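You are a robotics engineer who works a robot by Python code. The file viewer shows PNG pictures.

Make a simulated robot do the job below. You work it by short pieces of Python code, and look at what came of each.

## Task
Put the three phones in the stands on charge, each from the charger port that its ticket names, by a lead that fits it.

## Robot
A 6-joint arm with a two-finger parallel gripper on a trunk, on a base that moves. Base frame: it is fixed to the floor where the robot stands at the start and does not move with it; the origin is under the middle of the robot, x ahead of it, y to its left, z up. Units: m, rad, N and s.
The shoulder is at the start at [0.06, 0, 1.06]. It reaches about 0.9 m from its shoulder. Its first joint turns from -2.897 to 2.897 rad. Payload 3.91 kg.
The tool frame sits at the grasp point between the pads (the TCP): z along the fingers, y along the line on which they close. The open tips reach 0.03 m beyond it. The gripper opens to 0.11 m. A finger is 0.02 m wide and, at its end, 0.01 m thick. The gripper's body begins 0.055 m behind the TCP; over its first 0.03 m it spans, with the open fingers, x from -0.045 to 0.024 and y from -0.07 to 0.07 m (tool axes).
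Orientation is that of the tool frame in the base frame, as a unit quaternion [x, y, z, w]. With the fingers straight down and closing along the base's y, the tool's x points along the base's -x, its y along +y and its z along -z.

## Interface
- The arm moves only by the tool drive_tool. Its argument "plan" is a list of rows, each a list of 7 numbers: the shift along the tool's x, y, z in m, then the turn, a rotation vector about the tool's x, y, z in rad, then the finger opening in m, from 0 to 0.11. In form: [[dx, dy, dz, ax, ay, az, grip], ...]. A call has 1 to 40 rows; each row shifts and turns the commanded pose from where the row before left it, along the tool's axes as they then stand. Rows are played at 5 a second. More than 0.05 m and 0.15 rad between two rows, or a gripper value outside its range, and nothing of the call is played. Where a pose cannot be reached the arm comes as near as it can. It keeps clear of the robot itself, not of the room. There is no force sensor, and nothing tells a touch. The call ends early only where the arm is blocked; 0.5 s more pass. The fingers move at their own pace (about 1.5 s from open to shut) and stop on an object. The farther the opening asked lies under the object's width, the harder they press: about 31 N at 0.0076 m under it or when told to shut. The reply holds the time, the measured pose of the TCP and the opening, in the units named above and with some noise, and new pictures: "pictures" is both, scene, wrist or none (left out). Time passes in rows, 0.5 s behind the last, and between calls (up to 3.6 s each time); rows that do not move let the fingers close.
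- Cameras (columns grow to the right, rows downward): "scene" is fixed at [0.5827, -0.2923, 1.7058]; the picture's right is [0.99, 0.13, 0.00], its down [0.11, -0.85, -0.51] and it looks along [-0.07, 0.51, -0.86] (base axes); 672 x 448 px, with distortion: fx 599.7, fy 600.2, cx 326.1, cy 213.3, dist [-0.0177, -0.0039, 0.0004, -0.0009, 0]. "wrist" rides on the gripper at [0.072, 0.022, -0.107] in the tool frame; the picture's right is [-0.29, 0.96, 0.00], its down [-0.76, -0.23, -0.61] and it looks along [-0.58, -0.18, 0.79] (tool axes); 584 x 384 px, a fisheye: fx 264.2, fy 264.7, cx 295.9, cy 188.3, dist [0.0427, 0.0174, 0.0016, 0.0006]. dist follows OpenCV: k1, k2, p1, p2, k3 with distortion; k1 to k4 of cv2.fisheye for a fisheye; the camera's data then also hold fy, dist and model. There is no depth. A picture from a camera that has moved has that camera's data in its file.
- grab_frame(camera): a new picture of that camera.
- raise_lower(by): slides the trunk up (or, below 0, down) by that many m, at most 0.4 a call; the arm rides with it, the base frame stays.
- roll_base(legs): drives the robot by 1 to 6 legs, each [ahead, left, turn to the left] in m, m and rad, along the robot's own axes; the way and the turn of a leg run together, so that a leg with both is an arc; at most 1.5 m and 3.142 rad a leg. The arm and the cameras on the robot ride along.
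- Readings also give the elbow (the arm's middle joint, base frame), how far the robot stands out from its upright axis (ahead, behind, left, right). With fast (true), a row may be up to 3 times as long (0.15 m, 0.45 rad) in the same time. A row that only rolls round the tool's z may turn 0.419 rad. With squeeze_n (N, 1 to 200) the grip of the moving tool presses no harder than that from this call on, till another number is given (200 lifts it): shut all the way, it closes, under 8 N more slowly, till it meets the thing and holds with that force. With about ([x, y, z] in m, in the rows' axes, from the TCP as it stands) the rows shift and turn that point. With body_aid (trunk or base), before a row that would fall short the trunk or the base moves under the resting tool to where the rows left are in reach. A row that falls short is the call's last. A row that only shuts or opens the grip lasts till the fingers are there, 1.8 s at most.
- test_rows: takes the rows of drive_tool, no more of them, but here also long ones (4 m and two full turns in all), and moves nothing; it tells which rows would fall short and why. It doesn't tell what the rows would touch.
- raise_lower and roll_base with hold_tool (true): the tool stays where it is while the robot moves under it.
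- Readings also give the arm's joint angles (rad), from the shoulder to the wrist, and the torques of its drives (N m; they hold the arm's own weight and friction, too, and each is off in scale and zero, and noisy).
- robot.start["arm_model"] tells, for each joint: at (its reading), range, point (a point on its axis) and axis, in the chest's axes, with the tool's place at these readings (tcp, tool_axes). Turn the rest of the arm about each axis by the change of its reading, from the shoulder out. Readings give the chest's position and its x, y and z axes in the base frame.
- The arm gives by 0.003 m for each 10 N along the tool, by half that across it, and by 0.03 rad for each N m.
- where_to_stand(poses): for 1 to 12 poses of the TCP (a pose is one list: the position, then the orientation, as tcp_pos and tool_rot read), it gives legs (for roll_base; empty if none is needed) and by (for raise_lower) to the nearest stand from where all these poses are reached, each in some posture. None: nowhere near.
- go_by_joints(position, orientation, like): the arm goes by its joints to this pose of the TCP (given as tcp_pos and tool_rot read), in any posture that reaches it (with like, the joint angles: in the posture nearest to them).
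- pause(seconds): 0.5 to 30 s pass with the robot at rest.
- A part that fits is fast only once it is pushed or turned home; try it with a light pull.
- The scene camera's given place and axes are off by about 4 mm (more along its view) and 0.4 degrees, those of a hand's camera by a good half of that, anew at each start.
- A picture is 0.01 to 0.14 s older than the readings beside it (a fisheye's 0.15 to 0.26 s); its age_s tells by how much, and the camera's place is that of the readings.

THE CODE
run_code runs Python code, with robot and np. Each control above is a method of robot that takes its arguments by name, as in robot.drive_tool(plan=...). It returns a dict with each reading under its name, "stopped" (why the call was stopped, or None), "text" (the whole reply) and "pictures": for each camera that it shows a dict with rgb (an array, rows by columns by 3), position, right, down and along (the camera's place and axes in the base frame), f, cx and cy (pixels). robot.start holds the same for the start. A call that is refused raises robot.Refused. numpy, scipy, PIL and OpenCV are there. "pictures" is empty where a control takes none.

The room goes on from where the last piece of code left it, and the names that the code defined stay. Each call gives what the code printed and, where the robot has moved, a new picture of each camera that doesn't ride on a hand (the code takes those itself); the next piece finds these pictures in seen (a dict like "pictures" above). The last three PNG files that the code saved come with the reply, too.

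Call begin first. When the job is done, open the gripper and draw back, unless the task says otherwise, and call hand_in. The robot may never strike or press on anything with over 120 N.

Request:
begin()

```text
The code runs in /workdir/runs/start0.
time_s: 0.0
tcp_pos: [0.3973, 0.0238, 1.2079]
tool_rot: [-0.001, 1.0, 0.0, 0.0]
finger_gap: 0.1098
joint angles: [-0.066, 0.084, 0.0, 1.435, 0.0, 1.623, 0.066]
joint torques: [0.0, -7.1, -0.2, -6.71, 0.02, 0.04, -0.01]
elbow: [0.0579, -0.0007, 1.4257]
trunk travel left (down, up): [-0.5, 0.09]
robot x, y, heading: [-0.003, 0.0005, 0.001]
stands out: [0.442, 0.296, 0.296, 0.296]
chest position: [0.0004, -0.0002, 1.0589]
chest axes: [[1.0, 0.0, -0.0002], [0.0, 1.0, -0.0005], [0.0002, 0.0005, 1.0]]
at 0 s; pictures: scene
```

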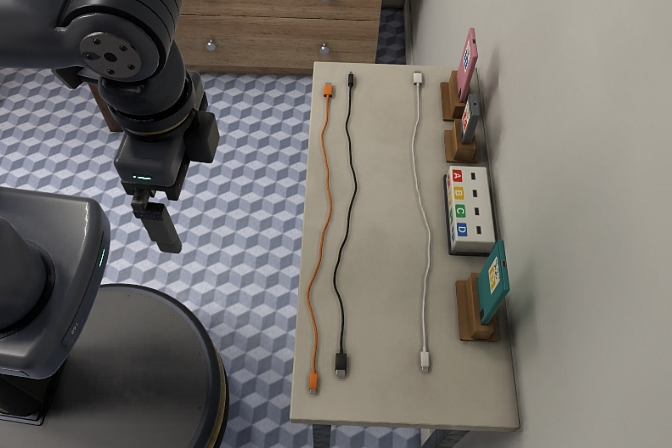

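```python
import json, cv2
from PIL import Image
s=robot.start
for k,v in s.items():
    if k!='pictures': print(k, v)
for k,v in s['pictures'].items():
    print(k,{a:b for a,b in v.items() if a!='rgb'})
w=robot.grab_frame(camera='wrist')
print(w['text'])
print({a:b for a,b in w['pictures']['wrist'].items() if a!='rgb'})
Image.fromarray(w['pictures']['wrist']['rgb']).resize((1168,768),Image.LANCZOS).save('w.png')
im=s['pictures']['scene']['rgb']
Image.fromarray(im[10:440,280:540]).resize((780,1290),Image.LANCZOS).save('s.png')
```

```text
stopped None
text time_s: 0.0
tcp_pos: [0.3973, 0.0238, 1.2079]
tool_rot: [-0.001, 1.0, 0.0, 0.0]
finger_gap: 0.1098
joint angles: [-0.066, 0.084, 0.0, 1.435, 0.0, 1.623, 0.066]
joint torques: [0.0, -7.1, -0.2, -6.71, 0.02, 0.04, -0.01]
elbow: [0.0579, -0.0007, 1.4257]
trunk travel left (down, up): [-0.5, 0.09]
robot x, y, heading: [-0.003, 0.0005, 0.001]
stands out: [0.442, 0.296, 0.296, 0.296]
chest position: [0.0004, -0.0002, 1.0589]
chest axes: [[1.0, 0.0, -0.0002], [0.0, 1.0, -0.0005], [0.0002, 0.0005, 1.0]]
time_s 0.0
tcp_pos [0.3973, 0.0238, 1.2079]
tool_rot [-0.001, 1.0, 0.0, 0.0]
finger_gap 0.1098
joint angles [-0.066, 0.084, 0.0, 1.435, 0.0, 1.623, 0.066]
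joint torques [0.0, -7.1, -0.2, -6.71, 0.02, 0.04, -0.01]
elbow [0.0579, -0.0007, 1.4257]
trunk travel left (down, up) [-0.5, 0.09]
robot x, y, heading [-0.003, 0.0005, 0.001]
stands out [0.442, 0.296, 0.296, 0.296]
chest position [0.0004, -0.0002, 1.0589]
chest axes [[1.0, 0.0, -0.0002], [0.0, 1.0, -0.0005], [0.0002, 0.0005, 1.0]]
arm_model {'at': [-0.06597, 0.08343, 0.0, 1.43449, -0.00017, 1.62368, 0.06597], 'range': [[-2.86234, 2.86234], [-1.46608, 2.05949], [0.0, 0.0], [0.03491, 2.6529], [-2.86234, 2.86234], [-2.00713, 2.00713], [-3.00197, 3.00197]], 'point': [[0.0598, -0.0004, -0.1655], [0.0597, -0.0005, 0.0002], [0.0688, 0.0, 0.109], [0.0601, -0.0007, 0.3654], [0.1688, 0.0065, 0.3412], [0.3965, 0.0216, 0.3533], [0.3965, 0.0216, 0.2833]], 'axis': [[0.0002, 0.0005, -1.0], [-0.066, 0.9978, 0.0005], [0.0, 0.0, 0.0], [-0.066, 0.9978, 0.0005], [0.9964, 0.0658, 0.0531], [-0.0659, 0.9978, 0.0004], [0.0003, 0.0004, -1.0]], 'slides': [False, False, False, False, False, False, False], 'tcp': [0.3965, 0.0216, 0.1483], 'tool_axes': [[-1.0, 0.0, -0.0003], [0.0, 1.0, 0.0004], [0.0003, 0.0004, -1.0]]}
scene {'position': array([ 0.5827, -0.2923,  1.7058]), 'right': array([0.9911, 0.1333, 0.    ]), 'down': array([ 0.1143, -0.85  , -0.5142]), 'along': array([-0.0685,  0.5096, -0.8577]), 'f': 599.7, 'cx': 326.1, 'cy': 213.3, 'fy': 600.2, 'dist': array([-0.0177, -0.0039,  0.0004, -0.0009,  0.    ]), 'model': 'radial', 'age_s': 0.027}
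wrist {'position': array([0.3255, 0.0449, 1.3166]), 'right': array([ 0.2914,  0.9566, -0.001 ]), 'down': array([ 0.7603, -0.2309,  0.6071]), 'along': array([ 0.5805, -0.1777, -0.7947]), 'f': 264.2, 'cx': 295.9, 'cy': 188.3, 'fy': 264.7, 'dist': array([0.0427, 0.0174, 0.0016, 0.0006]), 'model': 'fisheye', 'age_s': 0.185}
taken
{'position': array([0.3255, 0.0449, 1.3166]), 'right': array([ 0.2914,  0.9566, -0.001 ]), 'down': array([ 0.7603, -0.2309,  0.6071]), 'along': array([ 0.5805, -0.1777, -0.7947]), 'f': 264.2, 'cx': 295.9, 'cy': 188.3, 'fy': 264.7, 'dist': array([0.0427, 0.0174, 0.0016, 0.0006]), 'model': 'fisheye', 'age_s': 0.185}
at 0 s; pictures: w.png, s.png
```

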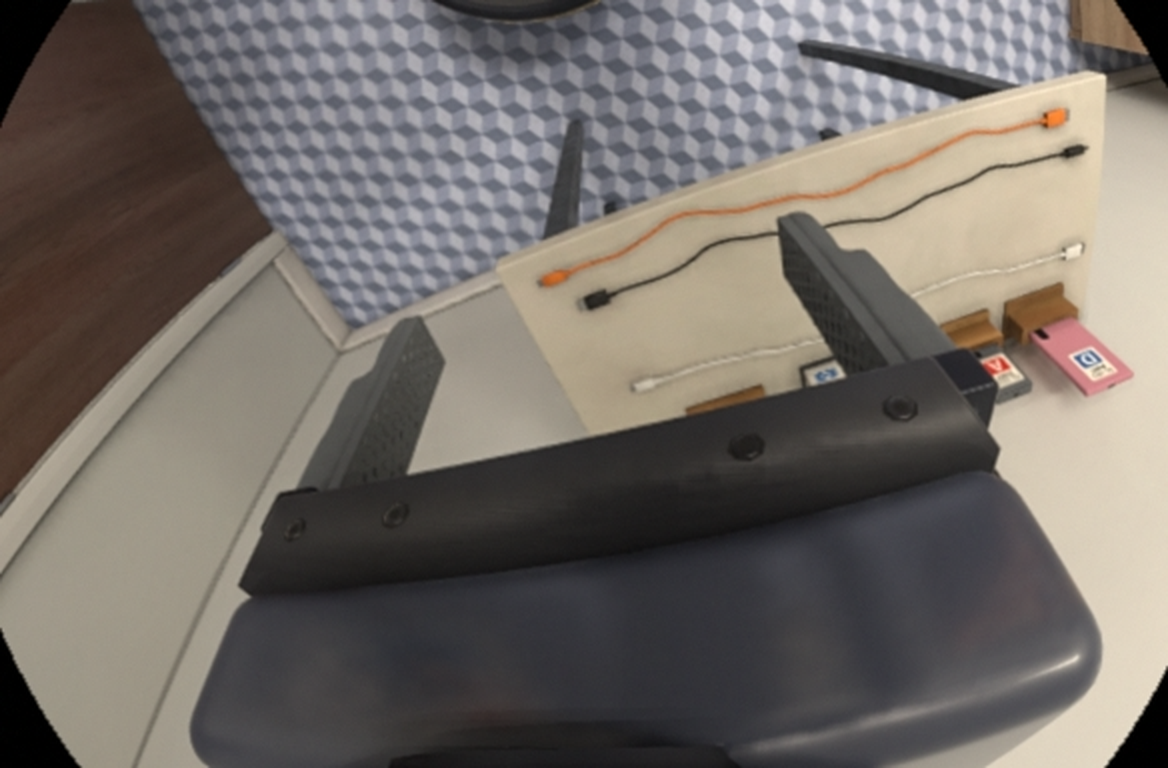

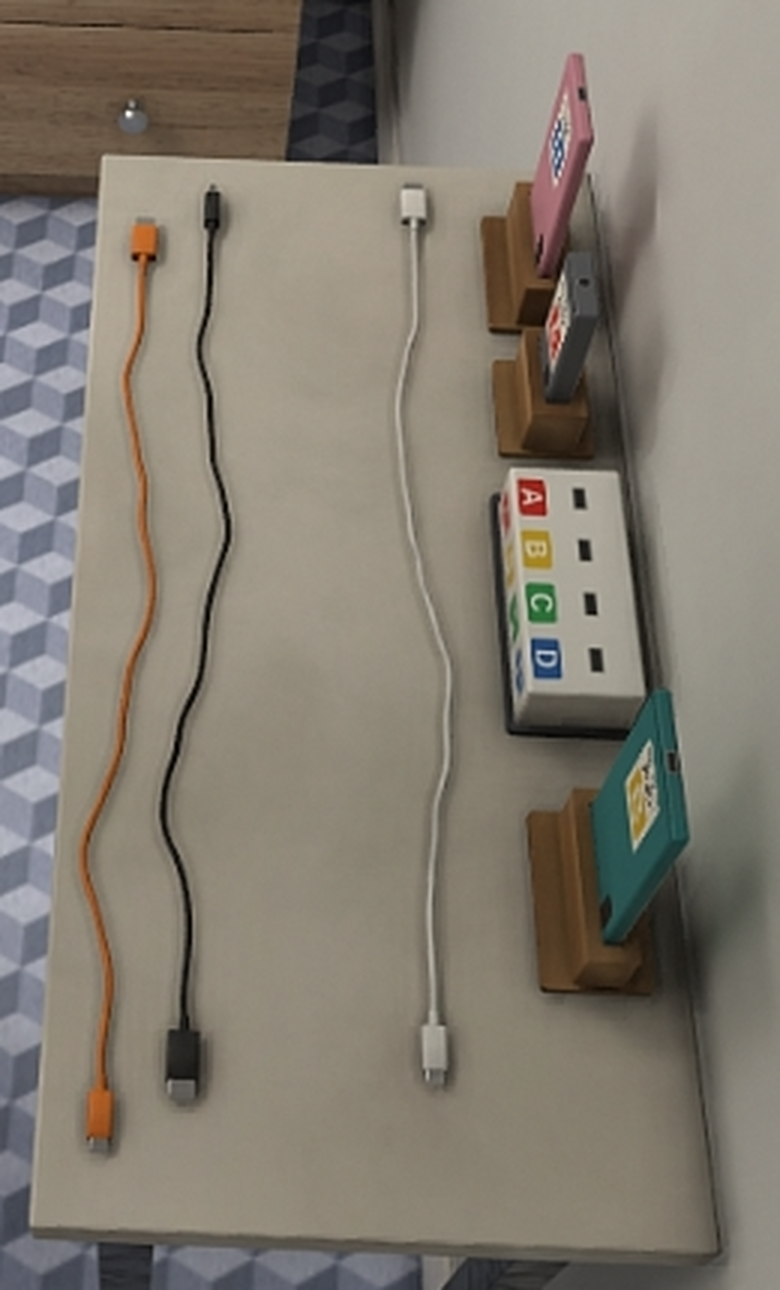

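```python
from scipy.spatial.transform import Rotation as Rot
from scipy.optimize import least_squares
np.set_printoptions(precision=4,suppress=True,linewidth=150)
def KK(c): return np.array([[c['f'],0,c['cx']],[0,c['fy'],c['cy']],[0,0,1.]])
def CR(c):
    M=np.array([c['right'],c['down'],c['along']],float).T
    u,_,vt=np.linalg.svd(M); return u@vt
def ray(c,uv):
    p=np.array(uv,float).reshape(-1,1,2)
    if c['model']=='fisheye': q=cv2.fisheye.undistortPoints(p,KK(c),np.array(c['dist'],float))
    else: q=cv2.undistortPoints(p,KK(c),np.array(c['dist'],float))
    q=q.reshape(-1,2); d=np.c_[q,np.ones(len(q))]@CR(c).T
    d/=np.linalg.norm(d,axis=1)[:,None]
    return d[0] if np.ndim(uv)==1 else d
def proj(c,P):
    Q=(np.array(P,float).reshape(-1,3)-c['position'])@CR(c)
    if c['model']=='fisheye':
        r=np.hypot(Q[:,0],Q[:,1])+1e-12; th=np.arctan2(r,Q[:,2]); k=c['dist']
        td=th*(1+k[0]*th**2+k[1]*th**4+k[2]*th**6+k[3]*th**8)
        uv=np.c_[c['f']*td*Q[:,0]/r+c['cx'],c['fy']*td*Q[:,1]/r+c['cy']]
    else:
        uv=cv2.projectPoints(Q.reshape(-1,1,3),np.zeros(3),np.zeros(3),KK(c),np.array(c['dist'],float))[0].reshape(-1,2)
    return uv[0] if np.ndim(P)==1 else uv
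def tri(obs):
    A=np.zeros((3,3));b=np.zeros(3)
    for c,uv in obs:
        d=ray(c,uv);M=np.eye(3)-np.outer(d,d);A+=M;b+=M@c['position']
    P=np.linalg.solve(A,b)
    return P,[np.round(proj(c,P)-uv,1) for c,uv in obs]
def onz(c,uv,z):
    d=ray(c,uv); return c['position']+d*((z-c['position'][2])/d[...,2])[...,None] if d.ndim>1 else c['position']+d*(z-c['position'][2])/d[2]
S0=s['pictures']['scene']; W0=w['pictures']['wrist']
def sp(x,y): return np.array([280+(x+.5)/3-.5,10+(y+.5)/3-.5])
def wp(x,y): return np.array([(x+.5)/2-.5,(y+.5)/2-.5])
for n,a,b in [('corner far L',(103,156),(1103,75)),('corner near L',(31,1227),(498,264)),('orange far',(144,242),(1054,118)),('orange near',(99,1112),(555,278)),('black far',(212,208),(1073,151)),('black near',(183,1053),(597,299)),('white far',(413,205),(1072,251)),('white near',(434,1047),(645,384)),('pink port',(583,94),(1111,385)),('grey port',(585,283),(1015,394))]:
    print(n,*tri([(S0,sp(*a)),(W0,wp(*b))]))
```

```text
corner far L [0.4454 0.5521 0.8537] [array([0. , 0.4]), array([ 0.4, -0. ])]
corner near L [ 0.5101 -0.1134  0.8365] [array([ 1.8, -1.3]), array([-1.3, -0.7])]
orange far [0.4823 0.4767 0.8606] [array([ 0. , -0.1]), array([-0.1, -0. ])]
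orange near [ 0.5347 -0.0602  0.8536] [array([ 1.7, -1.5]), array([-1.4, -0.7])]
black far [0.5213 0.51   0.8603] [array([-0. ,  0.4]), array([0.3, 0. ])]
black near [ 0.57   -0.0272  0.8535] [array([ 1.1, -1.1]), array([-1. , -0.5])]
white far [0.6478 0.5356 0.8558] [array([ 0. , -0.2]), array([-0.1, -0. ])]
white near [ 0.6901 -0.0072  0.8513] [array([ 1. , -1.3]), array([-1. , -0.4])]
pink port [0.726  0.4932 0.999 ] [array([-0. , -0.5]), array([-0.3, -0. ])]
grey port [0.7353 0.3876 0.9629] [array([ 0. , -0.5]), array([-0.4, -0.1])]
at 0 s; pictures: none, as the robot has not moved
```

```python
for n,a,z in [('nearR',(720,1255),.85),('farR',(590,175),.85),('nearL',(31,1227),.85),('farL',(103,156),.85),('A',(580,497),.895),('B',(585,550),.895),('C',(591,604),.895),('D',(597,660),.895),('teal port',(674,762),.99)]:
    print(n,onz(S0,sp(*a),z))
ST={'p':np.array(s['tcp_pos']),'R':Rot.from_quat(s['tool_rot']).as_matrix(),'g':0.11,'r':s}
LOG=[]
def upd(r):
    ST['r']=r
    ST['p']=np.array(r['tcp_pos']);ST['R']=Rot.from_quat(r['tool_rot']).as_matrix()
    LOG.append({k:v for k,v in r.items() if k not in('pictures','text')})
    if r['stopped']: print('STOPPED',r['stopped'])
    return r
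def rows_between(p0,R0,p1,R1,g,v=0.03,wr=0.12):
    rv=Rot.from_matrix(R0.T@R1).as_rotvec()
    n=max(1,int(np.ceil(max(np.linalg.norm(p1-p0)/v,np.linalg.norm(rv)/wr))))
    rows=[];R=R0
    for i in range(n):
        rows.append(list(R.T@((p1-p0)/n))+list(rv/n)+[g]); R=R@Rot.from_rotvec(rv/n).as_matrix()
    return [[float(x) for x in r] for r in rows]
def drive(rows,pics='none',**kw):
    r=None
    for i in range(0,len(rows),40):
        r=upd(robot.drive_tool(plan=rows[i:i+40],pictures=pics if i+40>=len(rows) else 'none',**kw))
        if r['stopped']: break
    return r
def plan_to(wps,g=None,v=0.03,wr=0.12):
    g=ST['g'] if g is None else g
    p,R=ST['p'],ST['R'];rows=[]
    for p1,R1 in wps:
        p1=p if p1 is None else np.array(p1,float);R1=R if R1 is None else R1
        rows+=rows_between(p,R,p1,R1,g,v,wr);p,R=p1,R1
    return rows
def move(p=None,R=None,g=None,v=0.03,wr=0.12,pics='none',**kw):
    rows=plan_to([(p,R)],g,v,wr)
    if g is not None: ST['g']=g
    return drive(rows,pics,**kw)
def state():
    r=ST['r'];print('t',r['time_s'],'p',ST['p'],'z',ST['R'][:,2],'y',ST['R'][:,1],'gap',r['finger_gap'],'q',r['joint angles'],'tau',r['joint torques'])
def Rzy(z,y):
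    z=np.array(z,float);z/=np.linalg.norm(z);y=np.array(y,float);y=y-z*(y@z);y/=np.linalg.norm(y)
    return np.c_[np.cross(y,z),y,z]
def Rz(a): return Rot.from_euler('z',a,degrees=True).as_matrix()
RD=Rzy([0,0,-1],[0,1,0])
PICS={}
def grab(name,cam='wrist'):
    c=robot.grab_frame(camera=cam)['pictures'][cam];c=dict(c);c['tp']=ST['p'].copy();c['tR']=ST['R'].copy();PICS[name]=c;return c
def show(c,fn,box=None,k=2,gam=1.0,grid=0):
    im=c['rgb']
    if box is None: box=(0,0,im.shape[1],im.shape[0])
    x0,y0,x1,y1=[int(round(b)) for b in box]
    I=Image.fromarray(im).crop((x0,y0,x1,y1)).resize(((x1-x0)*k,(y1-y0)*k),Image.BICUBIC)
    a=np.array(I)
    if gam!=1: a=(255*(a/255.)**gam).astype(np.uint8)
    if grid:
        for x in range(-(-x0//grid)*grid,x1,grid):
            X=int((x-x0+.5)*k);cv2.line(a,(X,0),(X,8),(255,0,0),1);cv2.putText(a,str(x),(X-12,20),0,.4,(255,0,0),1)
        for y in range(-(-y0//grid)*grid,y1,grid):
            Y=int((y-y0+.5)*k);cv2.line(a,(0,Y),(8,Y),(255,0,0),1);cv2.putText(a,str(y),(10,Y+4),0,.4,(255,0,0),1)
    if fn: Image.fromarray(a).save(fn)
    return a
r=move([0.62,-0.03,1.08],Rz(5)@RD);state();print(r['text'])
c=grab('n1');show(c,'a.png')
print(c['position']-ST['R']@np.array([0.072,0.022,-0.107])-ST['p'])
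```

```text
nearR [ 0.8242 -0.0892  0.85  ]
farR [0.7612 0.583  0.85  ]
nearL [ 0.509  -0.1183  0.85  ]
farL [0.4446 0.5569 0.85  ]
A [0.7473 0.2936 0.895 ]
B [0.7502 0.2592 0.895 ]
C [0.7536 0.2254 0.895 ]
D [0.7568 0.1917 0.895 ]
teal port [0.7705 0.0874 0.99  ]
t 2.9 p [ 0.621  -0.0299  1.0812] z [-0.0037 -0.0062 -1.    ] y [-0.0839  0.9965 -0.0058] gap 0.1098 q [0.052, 0.757, 0.0, 0.892, -0.005, 1.494, -0.138] tau [0.06, -18.66, -0.21, -6.39, 0.05, 0.08, 0.03]
time_s: 2.9
tcp_pos: [0.621, -0.0299, 1.0812]
tool_rot: [-0.042, 0.999, -0.003, -0.002]
finger_gap: 0.1098
joint angles: [0.052, 0.757, 0.0, 0.892, -0.005, 1.494, -0.138]
joint torques: [0.06, -18.66, -0.21, -6.39, 0.05, 0.08, 0.03]
elbow: [0.2878, -0.011, 1.3453]
joints allow a turn about the tool's z of: [3.142, -2.793]
trunk travel left (down, up): [-0.5, 0.09]
robot x, y, heading: [-0.003, 0.0005, 0.001]
stands out: [0.668, 0.296, 0.296, 0.296]
chest position: [0.0009, 0.001, 1.0591]
chest axes: [[1.0, 0.0, -0.001], [0.0, 1.0, -0.0004], [0.001, 0.0004, 1.0]]
[-0.0002  0.0002  0.0029]
at 3 s; pictures: scene, a.png
```

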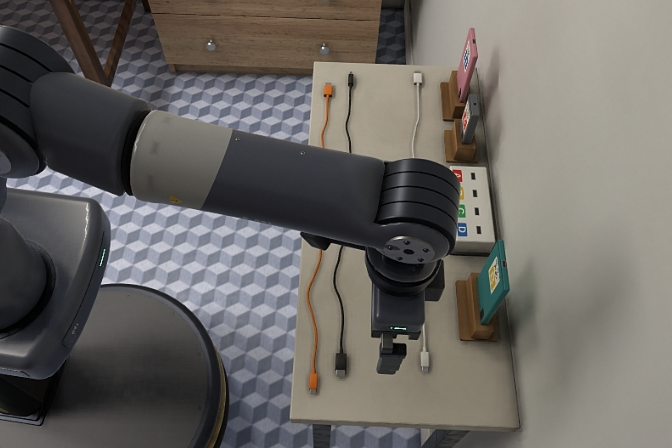

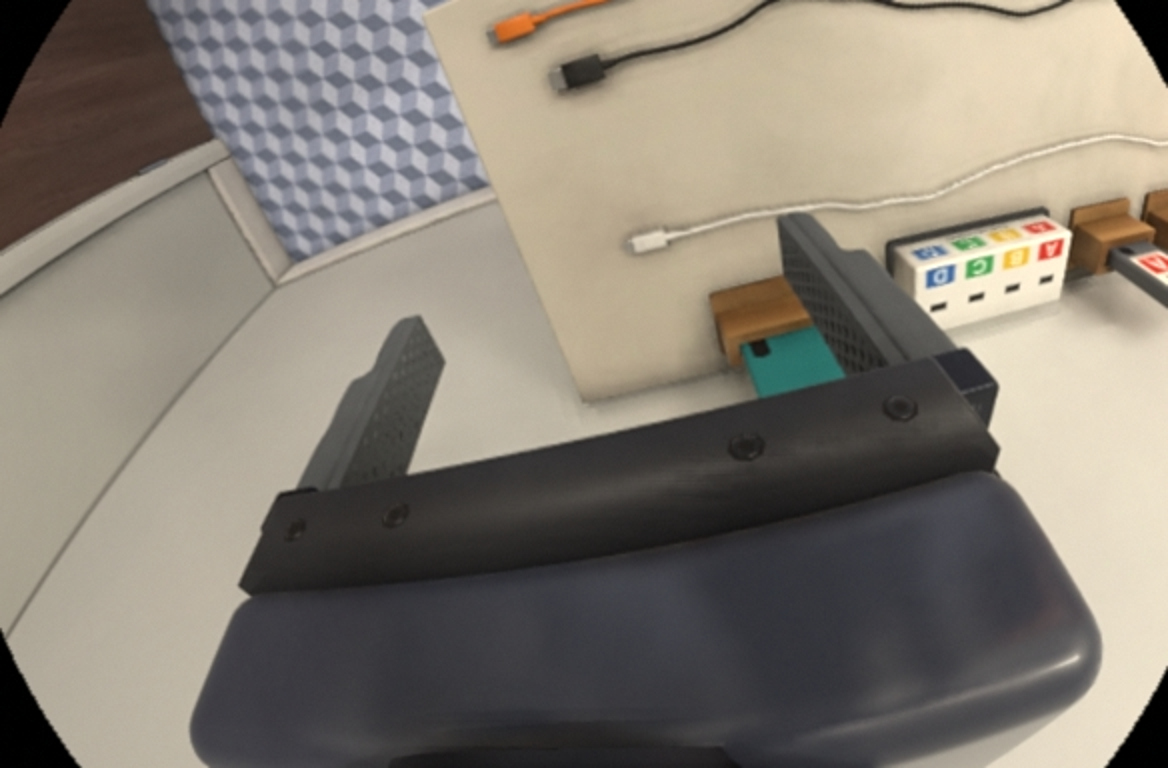

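```python
for i in range(6):
    r=robot.grab_frame(camera='wrist');c=r['pictures']['wrist']
    print(c['position'],c['right'],c['along'],[k for k in r.keys()])
for i in range(6):
    r=robot.pause(seconds=0.5);print(r['time_s'],r['tcp_pos'],r['tool_rot'],r['joint angles'],r['chest position'],r['finger_gap'],r['joint torques'])
    c=robot.grab_frame(camera='wrist')['pictures']['wrist'];print('    ',c['position'],c['right'],c['along'])
```

```text
[ 0.5476 -0.0132  1.1913] [ 0.2068  0.9784 -0.0058] [ 0.5922 -0.1299 -0.7952] ['stopped', 'text', 'taken', 'pictures']
[ 0.5476 -0.0132  1.1913] [ 0.2068  0.9784 -0.0058] [ 0.5922 -0.1299 -0.7952] ['stopped', 'text', 'taken', 'pictures']
[ 0.5476 -0.0132  1.1913] [ 0.2068  0.9784 -0.0058] [ 0.5922 -0.1299 -0.7952] ['stopped', 'text', 'taken', 'pictures']
[ 0.5476 -0.0132  1.1913] [ 0.2068  0.9784 -0.0058] [ 0.5922 -0.1299 -0.7952] ['stopped', 'text', 'taken', 'pictures']
[ 0.5476 -0.0132  1.1913] [ 0.2068  0.9784 -0.0058] [ 0.5922 -0.1299 -0.7952] ['stopped', 'text', 'taken', 'pictures']
[ 0.5476 -0.0132  1.1913] [ 0.2068  0.9784 -0.0058] [ 0.5922 -0.1299 -0.7952] ['stopped', 'text', 'taken', 'pictures']
3.4 [0.6209, -0.0299, 1.0812] [-0.042, 0.999, -0.003, -0.002] [0.052, 0.757, 0.0, 0.892, -0.005, 1.494, -0.138] [0.0009, 0.001, 1.0591] 0.1098 [0.04, -18.35, -0.37, -6.73, 0.03, 0.03, 0.0]
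     [ 0.5476 -0.0132  1.1913] [ 0.2069  0.9784 -0.0058] [ 0.592  -0.1299 -0.7954]
3.9 [0.621, -0.0299, 1.0812] [-0.042, 0.999, -0.003, -0.002] [0.052, 0.757, 0.0, 0.892, -0.005, 1.494, -0.138] [0.0009, 0.001, 1.0591] 0.1098 [0.07, -18.42, -0.38, -6.55, 0.01, 0.1, 0.02]
     [ 0.5476 -0.0132  1.1913] [ 0.2069  0.9784 -0.0058] [ 0.592  -0.1299 -0.7953]
4.4 [0.6209, -0.0299, 1.0812] [-0.042, 0.999, -0.003, -0.002] [0.052, 0.757, 0.0, 0.892, -0.005, 1.494, -0.138] [0.0009, 0.001, 1.0591] 0.1098 [0.23, -18.58, -0.56, -6.81, 0.02, 0.02, -0.03]
     [ 0.5476 -0.0132  1.1913] [ 0.2069  0.9784 -0.0058] [ 0.592  -0.1299 -0.7954]
4.9 [0.6209, -0.0299, 1.0812] [-0.042, 0.999, -0.003, -0.002] [0.052, 0.757, 0.0, 0.892, -0.005, 1.494, -0.138] [0.0009, 0.001, 1.0591] 0.1098 [-0.05, -18.37, -0.74, -6.62, 0.01, 0.03, 0.02]
     [ 0.5476 -0.0132  1.1913] [ 0.2069  0.9784 -0.0058] [ 0.592  -0.1299 -0.7954]
5.5 [0.6209, -0.0299, 1.0812] [-0.042, 0.999, -0.003, -0.002] [0.052, 0.757, 0.0, 0.892, -0.005, 1.494, -0.138] [0.0009, 0.001, 1.0591] 0.1098 [0.33, -18.46, -0.54, -6.47, -0.01, 0.06, 0.02]
     [ 0.5476 -0.0132  1.1913] [ 0.2069  0.9784 -0.0058] [ 0.592  -0.1299 -0.7954]
6.0 [0.6209, -0.0299, 1.0812] [-0.042, 0.999, -0.003, -0.002] [0.052, 0.757, 0.0, 0.892, -0.005, 1.494, -0.138] [0.0009, 0.001, 1.0591] 0.1098 [0.1, -18.21, -0.5, -6.61, 0.0, 0.06, 0.05]
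     [ 0.5476 -0.0132  1.1913] [ 0.2069  0.9784 -0.0058] [ 0.592  -0.1299 -0.7954]
at 6 s; pictures: scene
```

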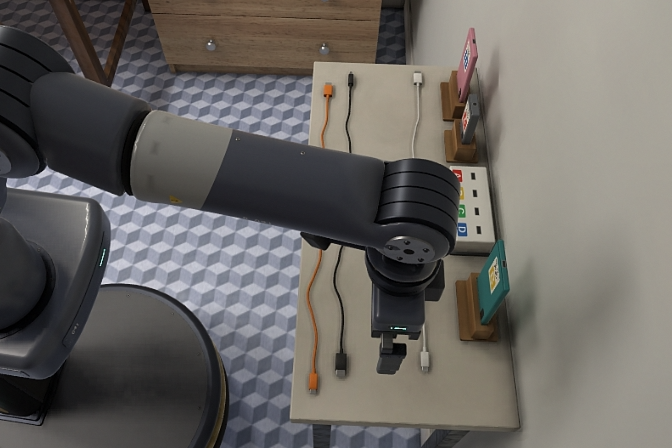

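```python
r=move([0.565,-0.045,0.915],Rz(5)@RD);state()
c=grab('n2');show(c,'a.png')
print(ST['R'].T@(c['position']-ST['p']))
r=move([0.68,-0.03,0.915],Rz(5)@RD);state()
c=grab('n3');show(c,'b.png')
print(ST['R'].T@(c['position']-ST['p']))
```

```text
t 7.5 p [ 0.5623 -0.0454  0.9149] z [ 0.0037  0.0062 -1.    ] y [-0.0859  0.9963  0.0058] gap 0.1098 q [0.094, 0.808, 0.0, 1.361, 0.007, 0.97, -0.183] tau [-0.26, -17.9, -0.37, -4.99, -0.06, 0.15, 0.03]
[ 0.0712  0.0216 -0.1069]
t 8.8 p [ 0.6801 -0.0318  0.914 ] z [-0.0001  0.002  -1.    ] y [-0.0859  0.9963  0.002 ] gap 0.1098 q [0.054, 1.094, 0.0, 0.796, 0.005, 1.251, -0.141] tau [0.44, -22.08, -0.33, -6.02, 0.11, 0.0, -0.04]
[ 0.0717  0.0214 -0.108 ]
at 9 s; pictures: scene, a.png, b.png
```

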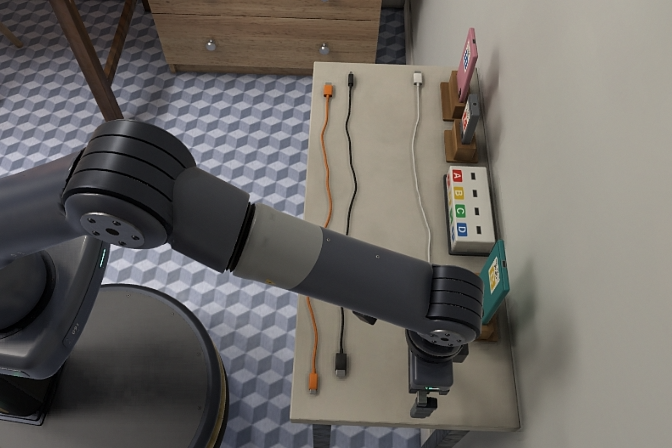

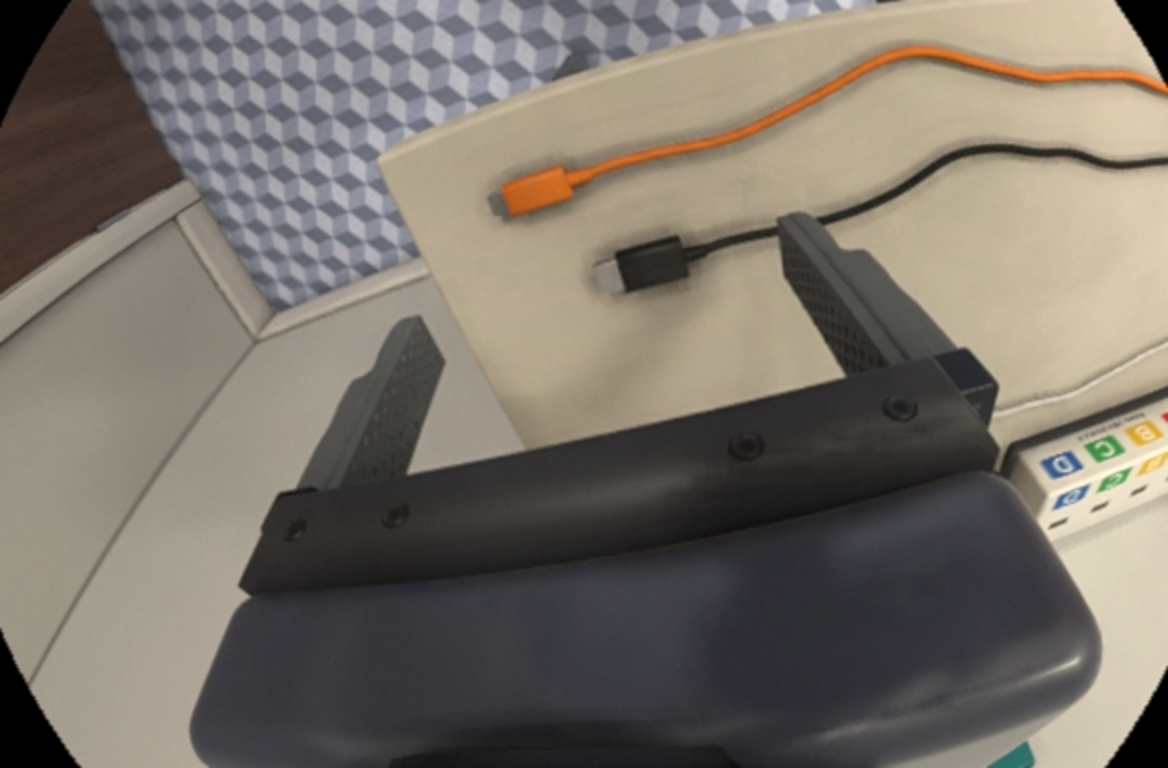

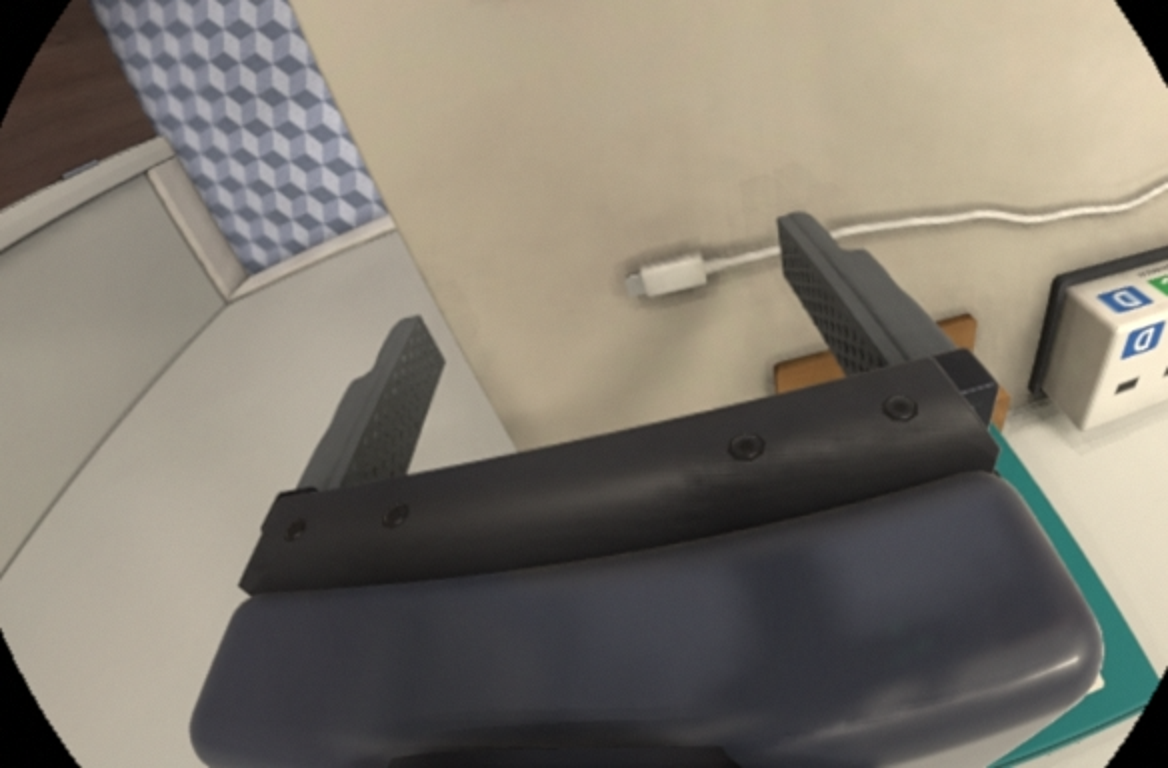

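```python
print(onz(S0,np.array([115,130.]),0),onz(S0,np.array([260,72.]),0))
# rebuild the commanded pose from the rows sent so far
p=np.array(s['tcp_pos']);R=Rot.from_quat(s['tool_rot']).as_matrix();pm,Rm=p.copy(),R.copy()
for (pt,L) in zip([[0.62,-0.03,1.08],[0.565,-0.045,0.915],[0.68,-0.03,0.915]],LOG):
    for row in rows_between(pm,Rm,np.array(pt),Rz(5)@RD,0.11):
        p=p+R@np.array(row[:3]);R=R@Rot.from_rotvec(row[3:6]).as_matrix()
    pm=np.array(L['tcp_pos']);Rm=Rot.from_quat(L['tool_rot']).as_matrix()
    print('cmd',p,'err',pm-p,Rot.from_matrix(Rm@R.T).as_rotvec())
ST['cp']=p;ST['cR']=R
def sync():
    ST['cp']=ST['p'].copy();ST['cR']=ST['R'].copy()
def drive(rows,pics='none',**kw):
    r=None
    for i in range(0,len(rows),40):
        ch=rows[i:i+40]
        r=upd(robot.drive_tool(plan=ch,pictures=pics if i+40>=len(rows) else 'none',**kw))
        for row in ch:
            ST['cp']=ST['cp']+ST['cR']@np.array(row[:3]);ST['cR']=ST['cR']@Rot.from_rotvec(row[3:6]).as_matrix()
        ST['g']=ch[-1][6]
        if r['stopped']:
            print(r['text']);sync();break
    return r
def plan_to(wps,g=None,v=0.03,wr=0.12):
    g=ST['g'] if g is None else g
    p,R=ST['cp'],ST['cR'];rows=[]
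    for p1,R1 in wps:
        p1=p if p1 is None else np.array(p1,float);R1=R if R1 is None else R1
        rows+=rows_between(p,R,p1,R1,g,v,wr);p,R=p1,R1
    return rows
def move(p=None,R=None,g=None,v=0.03,wr=0.12,pics='none',**kw):
    return drive(plan_to([(p,R)],g,v,wr),pics,**kw)
def state():
    r=ST['r'];print('t',r['time_s'],'p',ST['p'],'err mm',np.round(1000*(ST['p']-ST['cp']),1),'mrad',np.round(1000*Rot.from_matrix(ST['R']@ST['cR'].T).as_rotvec(),0),'gap',r['finger_gap'],'q',r['joint angles'],'tau',r['joint torques'])
move([0.62,-0.03,0.93]);state()
move([0.5,0,1.12],RD);state()
r=upd(robot.roll_base(legs=[[0.06,0.195,0.0],[0,0,0.095]]));print(r['text']);sync()
```

```text
[-0.3588  0.9681  0.    ] [0.1084 1.3181 0.    ]
cmd [ 0.62 -0.03  1.08] err [0.001  0.0001 0.0012] [-0.0062  0.0037 -0.0032]
cmd [ 0.5647 -0.0443  0.9135] err [-0.0024 -0.0011  0.0014] [ 0.      0.     -0.0045]
cmd [ 0.6823 -0.0283  0.9136] err [-0.0022 -0.0035  0.0004] [ 0.002   0.0001 -0.0057]
t 9.8 p [ 0.6193 -0.0323  0.9308] err mm [-0.7 -2.3  0.8] mrad [ 4. -4. -6.] gap 0.1098 q [0.061, 0.906, 0.0, 1.11, 0.005, 1.121, -0.15] tau [0.34, -19.33, -0.35, -5.66, 0.03, 0.16, 0.02]
t 11.8 p [ 0.4978 -0.0033  1.1227] err mm [-2.2 -3.3  2.7] mrad [-4. -4. -2.] gap 0.1098 q [0.005, 0.386, 0.0, 1.333, -0.003, 1.417, -0.005] tau [0.41, -12.0, -0.45, -6.78, 0.17, 0.17, -0.04]
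time_s: 13.8
tcp_pos: [0.5563, 0.2379, 1.1227]
tool_rot: [-0.047, 0.999, -0.002, 0.001]
finger_gap: 0.1098
joint angles: [0.003, 0.387, 0.0, 1.335, -0.003, 1.417, -0.003]
joint torques: [0.81, -12.3, -0.51, -6.72, 0.03, 0.0, -0.01]
elbow: [0.2289, 0.211, 1.4094]
trunk travel left (down, up): [-0.5, 0.09]
robot x, y, heading: [0.0606, 0.1921, 0.095]
stands out: [0.543, 0.296, 0.296, 0.296]
chest position: [0.061, 0.1937, 1.0596]
chest axes: [[0.9956, 0.0941, -0.0006], [-0.0941, 0.9956, -0.0005], [0.0005, 0.0006, 1.0]]
at 14 s; pictures: scene
```

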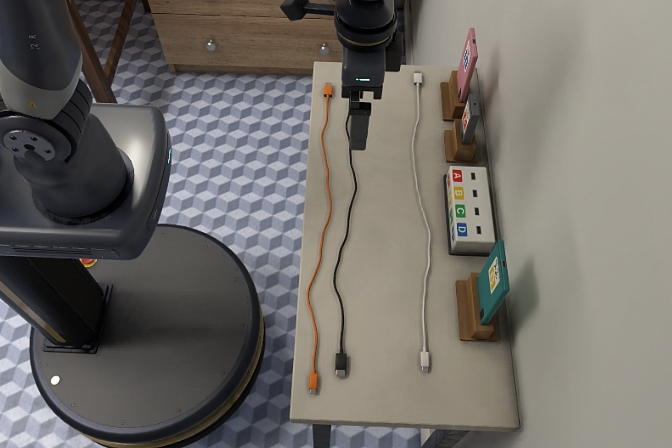

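```python
TH=5.5
T=Rz(TH);U=T[:,0];V=T[:,1];Z=T[:,2]
def tf(u,v,z): return T@np.array([u,v,z],float)
def ft(P): return np.array(P)@T
RT=T@RD
move(tf(0.735,0.02,1.06),RT);state();c=grab('teal1');a=show(c,'a.png')
move(tf(0.735,0.32,1.06),RT);state();c=grab('grey1');a=show(c,'b.png')
move(tf(0.735,0.42,1.06),RT);state();c=grab('pink1');a=show(c,'c.png')
```

```text
t 16.4 p [0.7306 0.0905 1.0587] err mm [ 0.9  0.1 -1.3] mrad [-2. -0. -2.] gap 0.1098 q [0.267, 0.965, 0.0, 0.599, -0.002, 1.576, -0.267] tau [0.03, -20.9, -0.38, -6.86, -0.06, 0.11, 0.01]
t 19.1 p [0.7018 0.3904 1.0576] err mm [ 0.9  1.4 -2.4] mrad [-6. -2. -4.] gap 0.1098 q [-0.227, 0.935, 0.0, 0.651, -0.005, 1.553, 0.227] tau [0.26, -20.88, -0.33, -7.13, 0.14, 0.1, -0.03]
t 20.4 p [0.6924 0.49   1.0588] err mm [ 1.   1.5 -1.2] mrad [-6. -2. -4.] gap 0.1098 q [-0.379, 1.063, 0.0, 0.415, -0.005, 1.663, 0.379] tau [0.54, -21.4, -0.11, -7.14, 0.14, -0.01, -0.01]
at 20 s; pictures: scene, a.png, b.png, c.png
```

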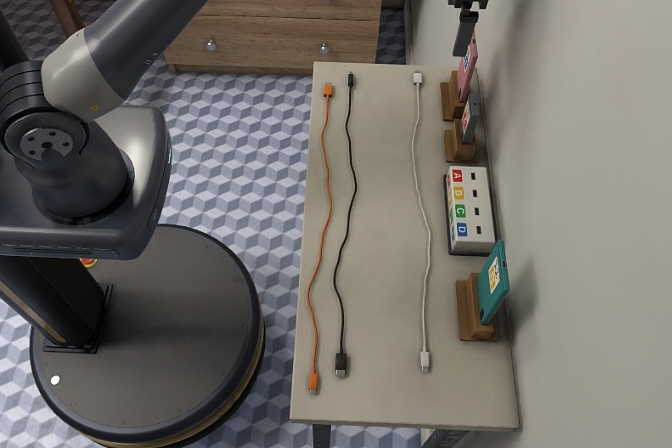

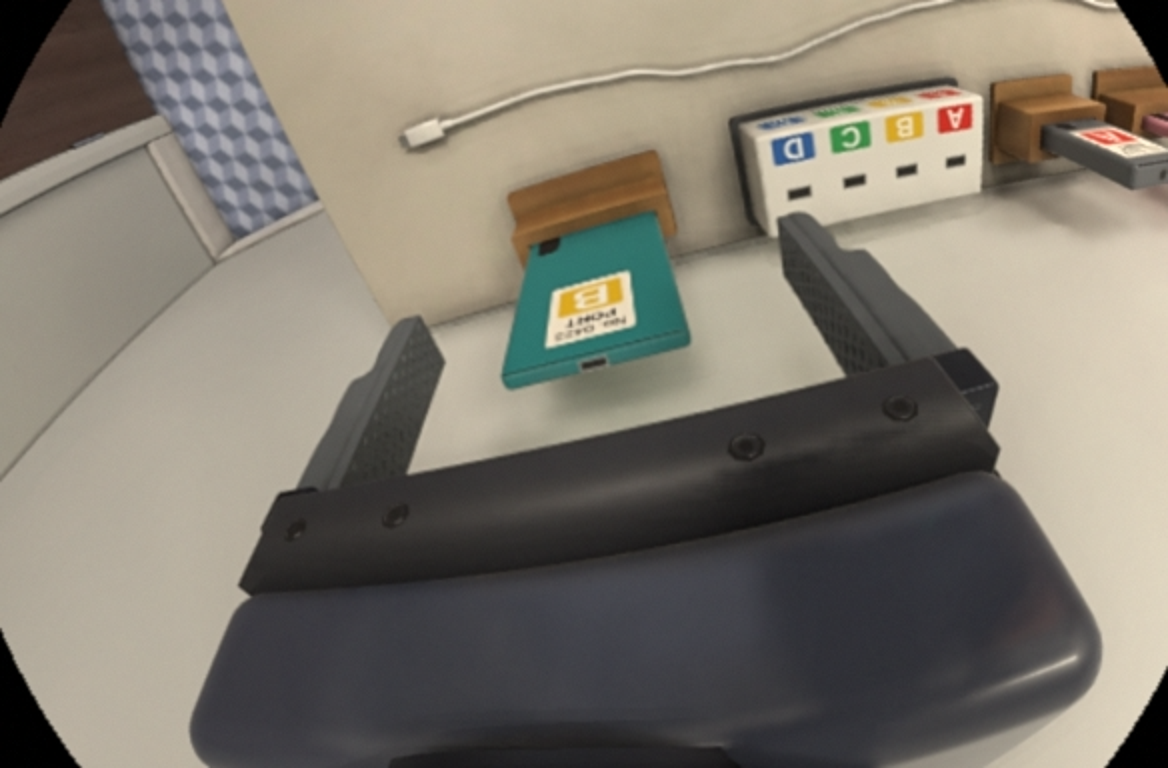

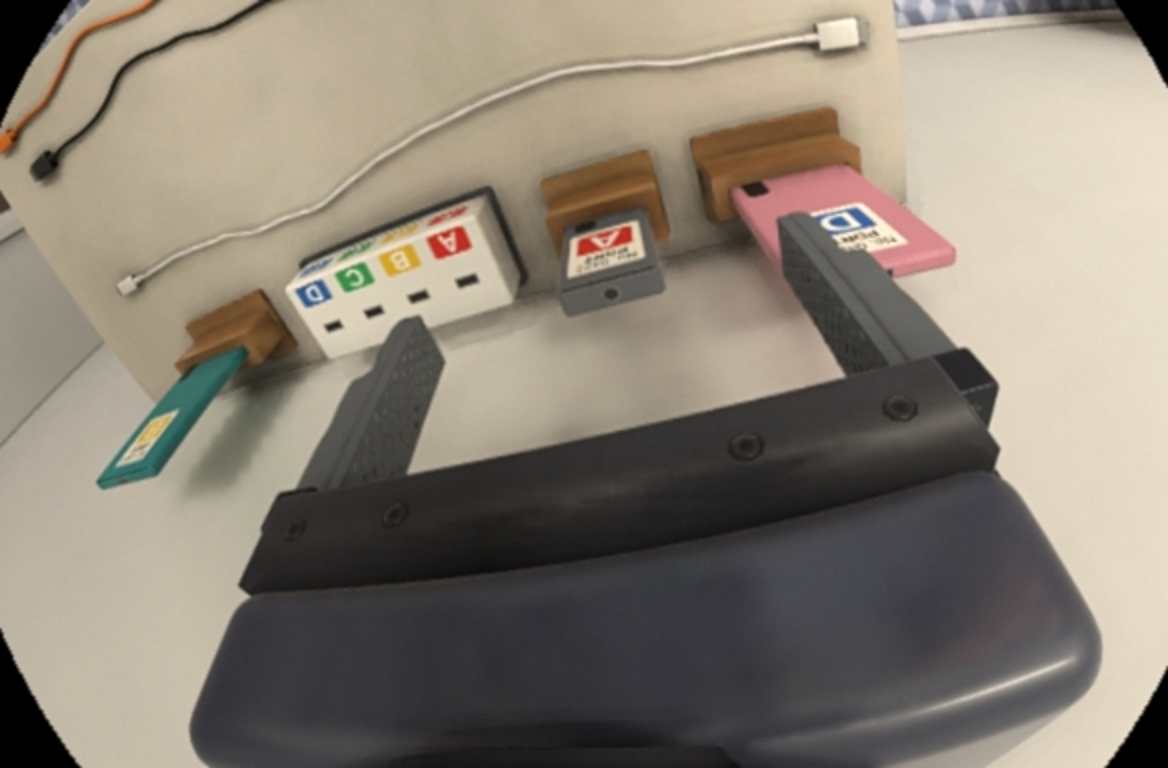

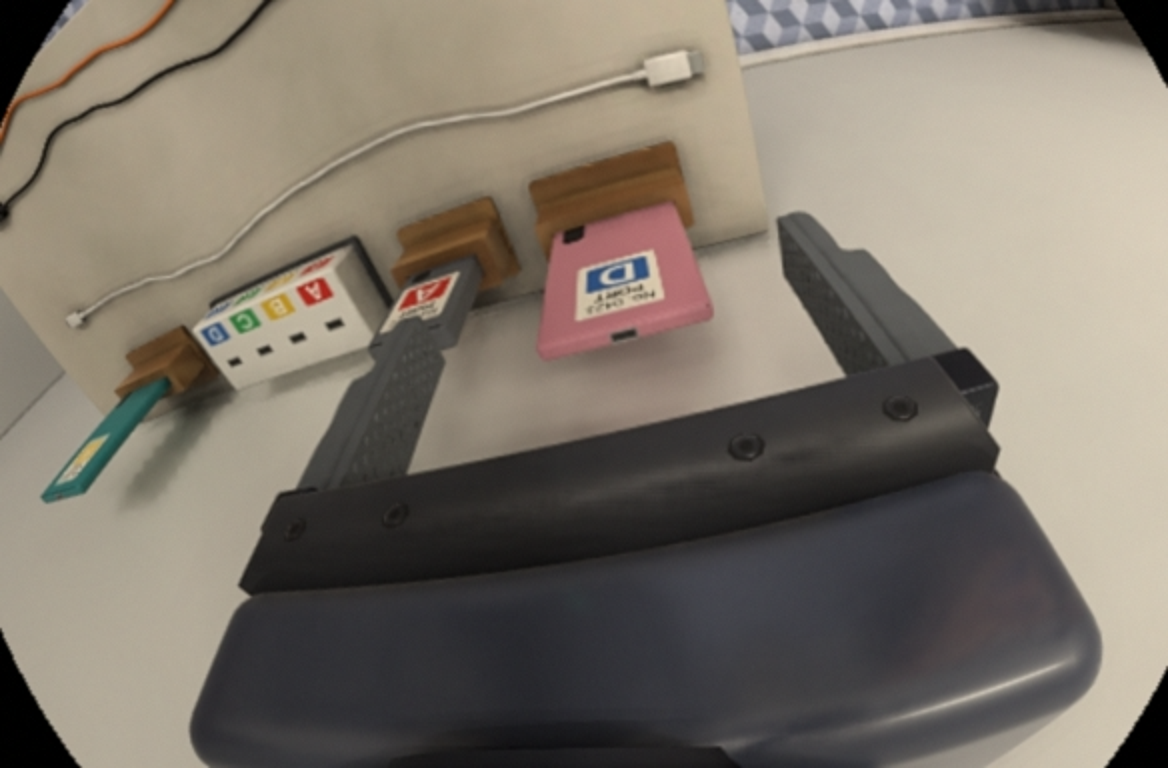

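```python
def cz(name,x,y,h=20,k=12,hw=None,**kw):
    hw=hw or h
    return show(PICS[name],None,(x-hw,y-h,x+hw,y+h),k,**kw)
def mont(ims,fn,n=3):
    while len(ims)%n: ims=ims+[np.zeros_like(ims[0])]
    Image.fromarray(np.vstack([np.hstack(ims[i:i+n]) for i in range(0,len(ims),n)])).save(fn)
mont([cz('teal1',297,181,20,10,28),cz('pink1',312,167,20,10,28),cz('grey1',306,146,20,10,28),cz('grey1',222,144,20,10,28),cz('n2',265,97,20,10,28),cz('n3',333,138,20,10,28)],'a.png',2)
print(ST['r']['trunk travel left (down, up)'])
```

```text
[-0.5, 0.09]
at 20 s; pictures: a.png
```

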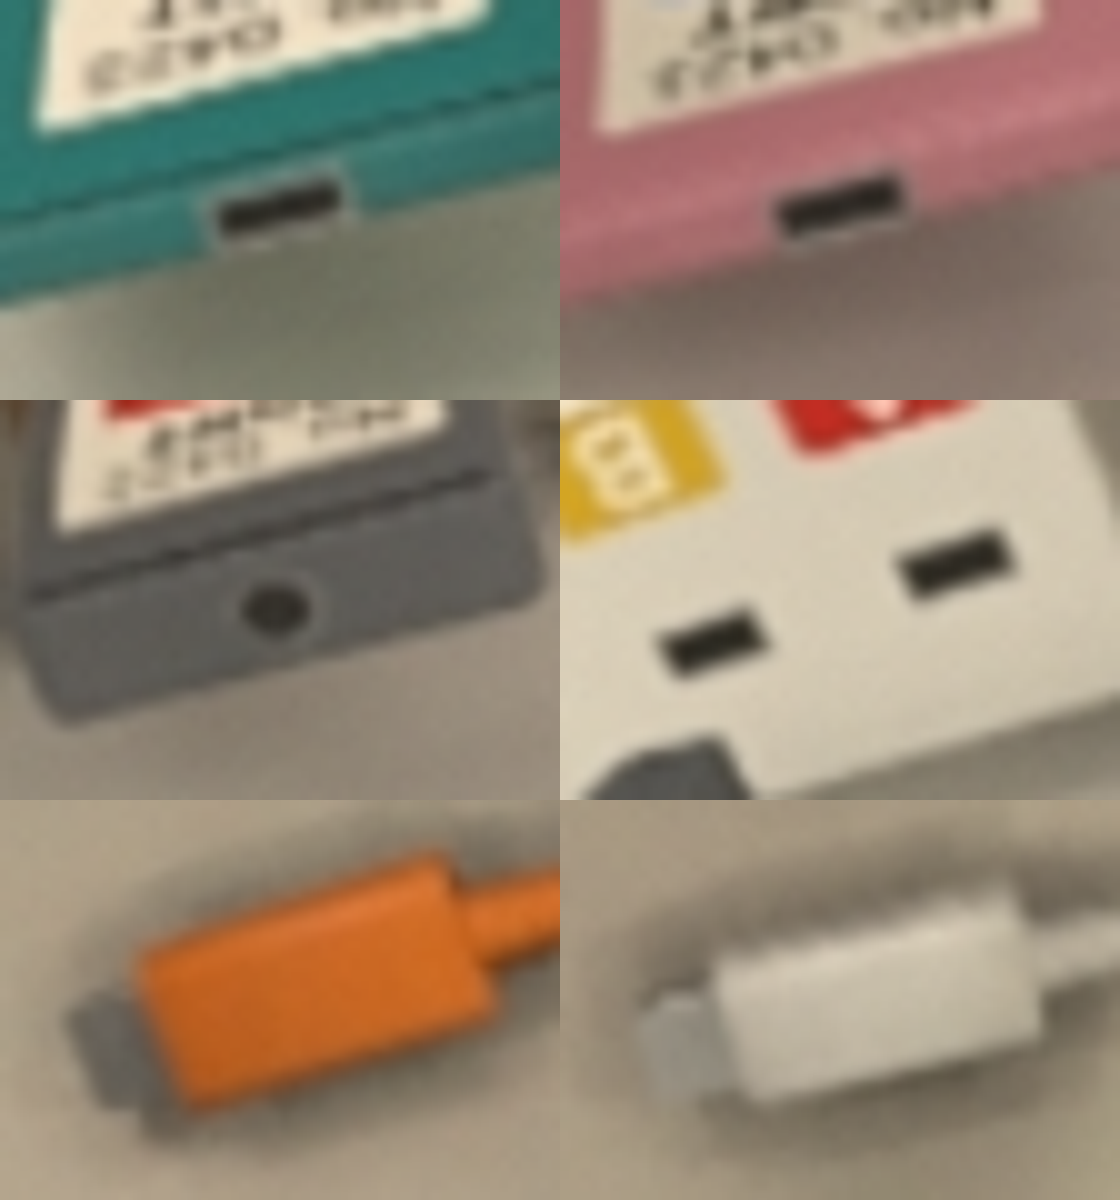

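```python
AM=s['arm_model'];JI=[0,1,3,4,5,6]
AP=np.array(AM['point']);AA=np.array(AM['axis']);A0=np.array(AM['at']);RNG=np.array(AM['range'])
def chest(r=None):
    r=r or ST['r'];M=np.array(r['chest axes']).T;u,_,vt=np.linalg.svd(M);return np.array(r['chest position']),u@vt
def fk(q,ch=None,full=False):
    cp,cR=ch or chest()
    R=np.eye(3);t=np.zeros(3);pts=[];axs=[]
    for i in JI:
        a=AA[i]/np.linalg.norm(AA[i]);pts.append(cp+cR@(R@AP[i]+t));axs.append(cR@R@a)
        Ri=Rot.from_rotvec(a*(q[i]-A0[i])).as_matrix();ti=AP[i]-Ri@AP[i]
        t=R@ti+t;R=R@Ri
    p=cp+cR@(R@np.array(AM['tcp'])+t);Rr=cR@R@np.array(AM['tool_axes']).T
    return (p,Rr,np.array(pts),np.array(axs)) if full else (p,Rr)
def ik(p,R,q0,ch=None):
    def f(x):
        q=np.zeros(7);q[JI]=x;pp,RR=fk(q,ch)
        return np.r_[pp-p,0.3*Rot.from_matrix(RR@R.T).as_rotvec(),1e-4*(x-np.array(q0)[JI])]
    x0=np.clip(np.array(q0)[JI],RNG[JI,0]+1e-3,RNG[JI,1]-1e-3)
    o=least_squares(f,x0,bounds=(RNG[JI,0],RNG[JI,1]));q=np.zeros(7);q[JI]=o.x
    return q,np.linalg.norm(o.fun[:6])
for L in LOG[-5:]:
    p,R=fk(L['joint angles'],chest(L));print(1000*(p-L['tcp_pos']),1000*Rot.from_matrix(R@Rot.from_quat(L['tool_rot']).as_matrix().T).as_rotvec())
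def Rplug(a,n,phi):
    f=np.radians(phi);z=-n*np.cos(f)+a*np.sin(f);x=n*np.sin(f)+a*np.cos(f)
    return np.c_[x,np.cross(z,x),z]
cp,cR=chest()
for dz in [0.09,0,-0.15,-0.3]:
    ch=(cp+[0,0,dz],cR);print('dz',dz)
    for nm,P,a,n in [('wfar',(0.696,0.47,.854),V,Z),('wnear',(.686,-.073,.854),-V,Z),('ofar',(.526,.43,.854),V,Z),('onear',(.526,-.11,.854),-V,Z),('A',(.772,.22,.91),-Z,-U),('D',(.772,.118,.91),-Z,-U),('teal',(.775,.013,1.02),-Z,-U),('pink',(.77,.42,1.02),-Z,-U),('grey',(.77,.315,.98),-Z,-U)]:
        R=Rplug(a,n,45);p=tf(*P)-0.022*R[:,2]
        q,e=ik(p,R,[0,.7,0,1.1,0,1.2,0],ch);print('  ',nm,np.round(q,2),round(e,4))
```

```text
[0.7003 1.0573 0.5944] [ 1.1433 -1.2748  2.4531]
[0.221  0.1669 0.0112] [ 1.1756 -0.388   0.6662]
[-0.3456  0.2574 -0.0516] [ 0.1042 -0.1995 -0.6902]
[-1.3861 -0.5832  1.6585] [ 1.667  -0.8744  1.2978]
[-1.0927 -0.7463 -0.3306] [1.253  0.3754 0.7569]
dz 0.09
   wfar [-0.22  1.33  0.    0.99  1.03  0.93  1.09] 0.0
   wnear [ 0.18  1.3   0.    1.07 -1.04  0.94 -1.03] 0.0
   ofar [-0.21  1.1   0.    1.7   1.43  0.77  0.49] 0.0
   onear [ 0.33  1.11  0.    1.65 -1.5   0.73 -0.55] 0.0
   A [-0.07  1.04  0.    1.47  0.32 -0.16 -0.27] 0.0
   D [ 0.14  1.05  0.    1.45 -0.64 -0.17  0.53] 0.0
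   teal [ 0.35  0.86  0.    1.36  0.99  0.29 -1.22] 0.0
   pink [-0.46  0.9   0.    1.28 -0.97  0.39  1.27] 0.0
   grey [-0.27  0.91  0.    1.44 -1.42  0.19  1.6 ] 0.0
dz 0
   wfar [-0.22  1.14  0.    1.07  0.97  1.    1.21] 0.0
   wnear [ 0.18  1.11  0.    1.14 -0.97  1.   -1.15] 0.0
   ofar [-0.21  0.85  0.    1.77  1.26  0.81  0.73] 0.0
   onear [ 0.33  0.87  0.    1.72 -1.32  0.76 -0.8 ] 0.0
   A [-0.07  0.84  0.    1.49 -1.11  0.06  1.17] 0.0
   D [ 0.14  0.85  0.    1.48  1.23  0.11 -1.33] 0.0
   teal [ 0.35  0.72  0.    1.3   0.61  0.44 -0.81] 0.0
   pink [-0.46  0.76  0.    1.22 -0.68  0.53  0.94] 0.0
   grey [-0.27  0.74  0.    1.41 -0.7   0.29  0.87] 0.0
dz -0.15
   wfar [-0.22  0.9   0.    1.03  0.85  1.17  1.46] 0.0
   wnear [ 0.18  0.86  0.    1.1  -0.85  1.18 -1.41] 0.0
   ofar [-0.21  0.5   0.    1.73  0.97  0.99  1.19] 0.0
   onear [ 0.33  0.53  0.    1.68 -1.    0.92 -1.27] 0.0
   A [-0.07  0.59  0.    1.39 -0.13  0.39  0.17] 0.0
   D [ 0.14  0.59  0.    1.37  0.26  0.41 -0.34] 0.0
   teal [ 0.35  0.57  0.    1.06  0.35  0.79 -0.5 ] 0.0
   pink [-0.46  0.63  0.    0.97 -0.43  0.86  0.63] 0.0
   grey [-0.27  0.55  0.    1.22 -0.32  0.63  0.45] 0.0
dz -0.3
   wfar [-0.22  0.78  0.    0.78  0.77  1.43  1.74] 0.0
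   wnear [ 0.18  0.73  0.    0.86 -0.78  1.43 -1.68] 0.0
   ofar [-0.21  0.29  0.    1.5   0.81  1.27  1.56] 0.0
   onear [ 0.33  0.33  0.    1.46 -0.8   1.18 -1.66] 0.0
   A [-0.07  0.47  0.    1.09 -0.07  0.8   0.1 ] 0.0
   D [ 0.14  0.48  0.    1.08  0.14  0.81 -0.2 ] 0.0
   teal [ 0.35  0.62  0.    0.54  0.26  1.24 -0.34] 0.0
   pink [-0.46  0.7   0.    0.41 -0.33  1.32  0.42] 0.0
   grey [-0.27  0.52  0.    0.81 -0.22  1.05  0.3 ] 0.0
at 20 s; pictures: none, as the robot has not moved
```

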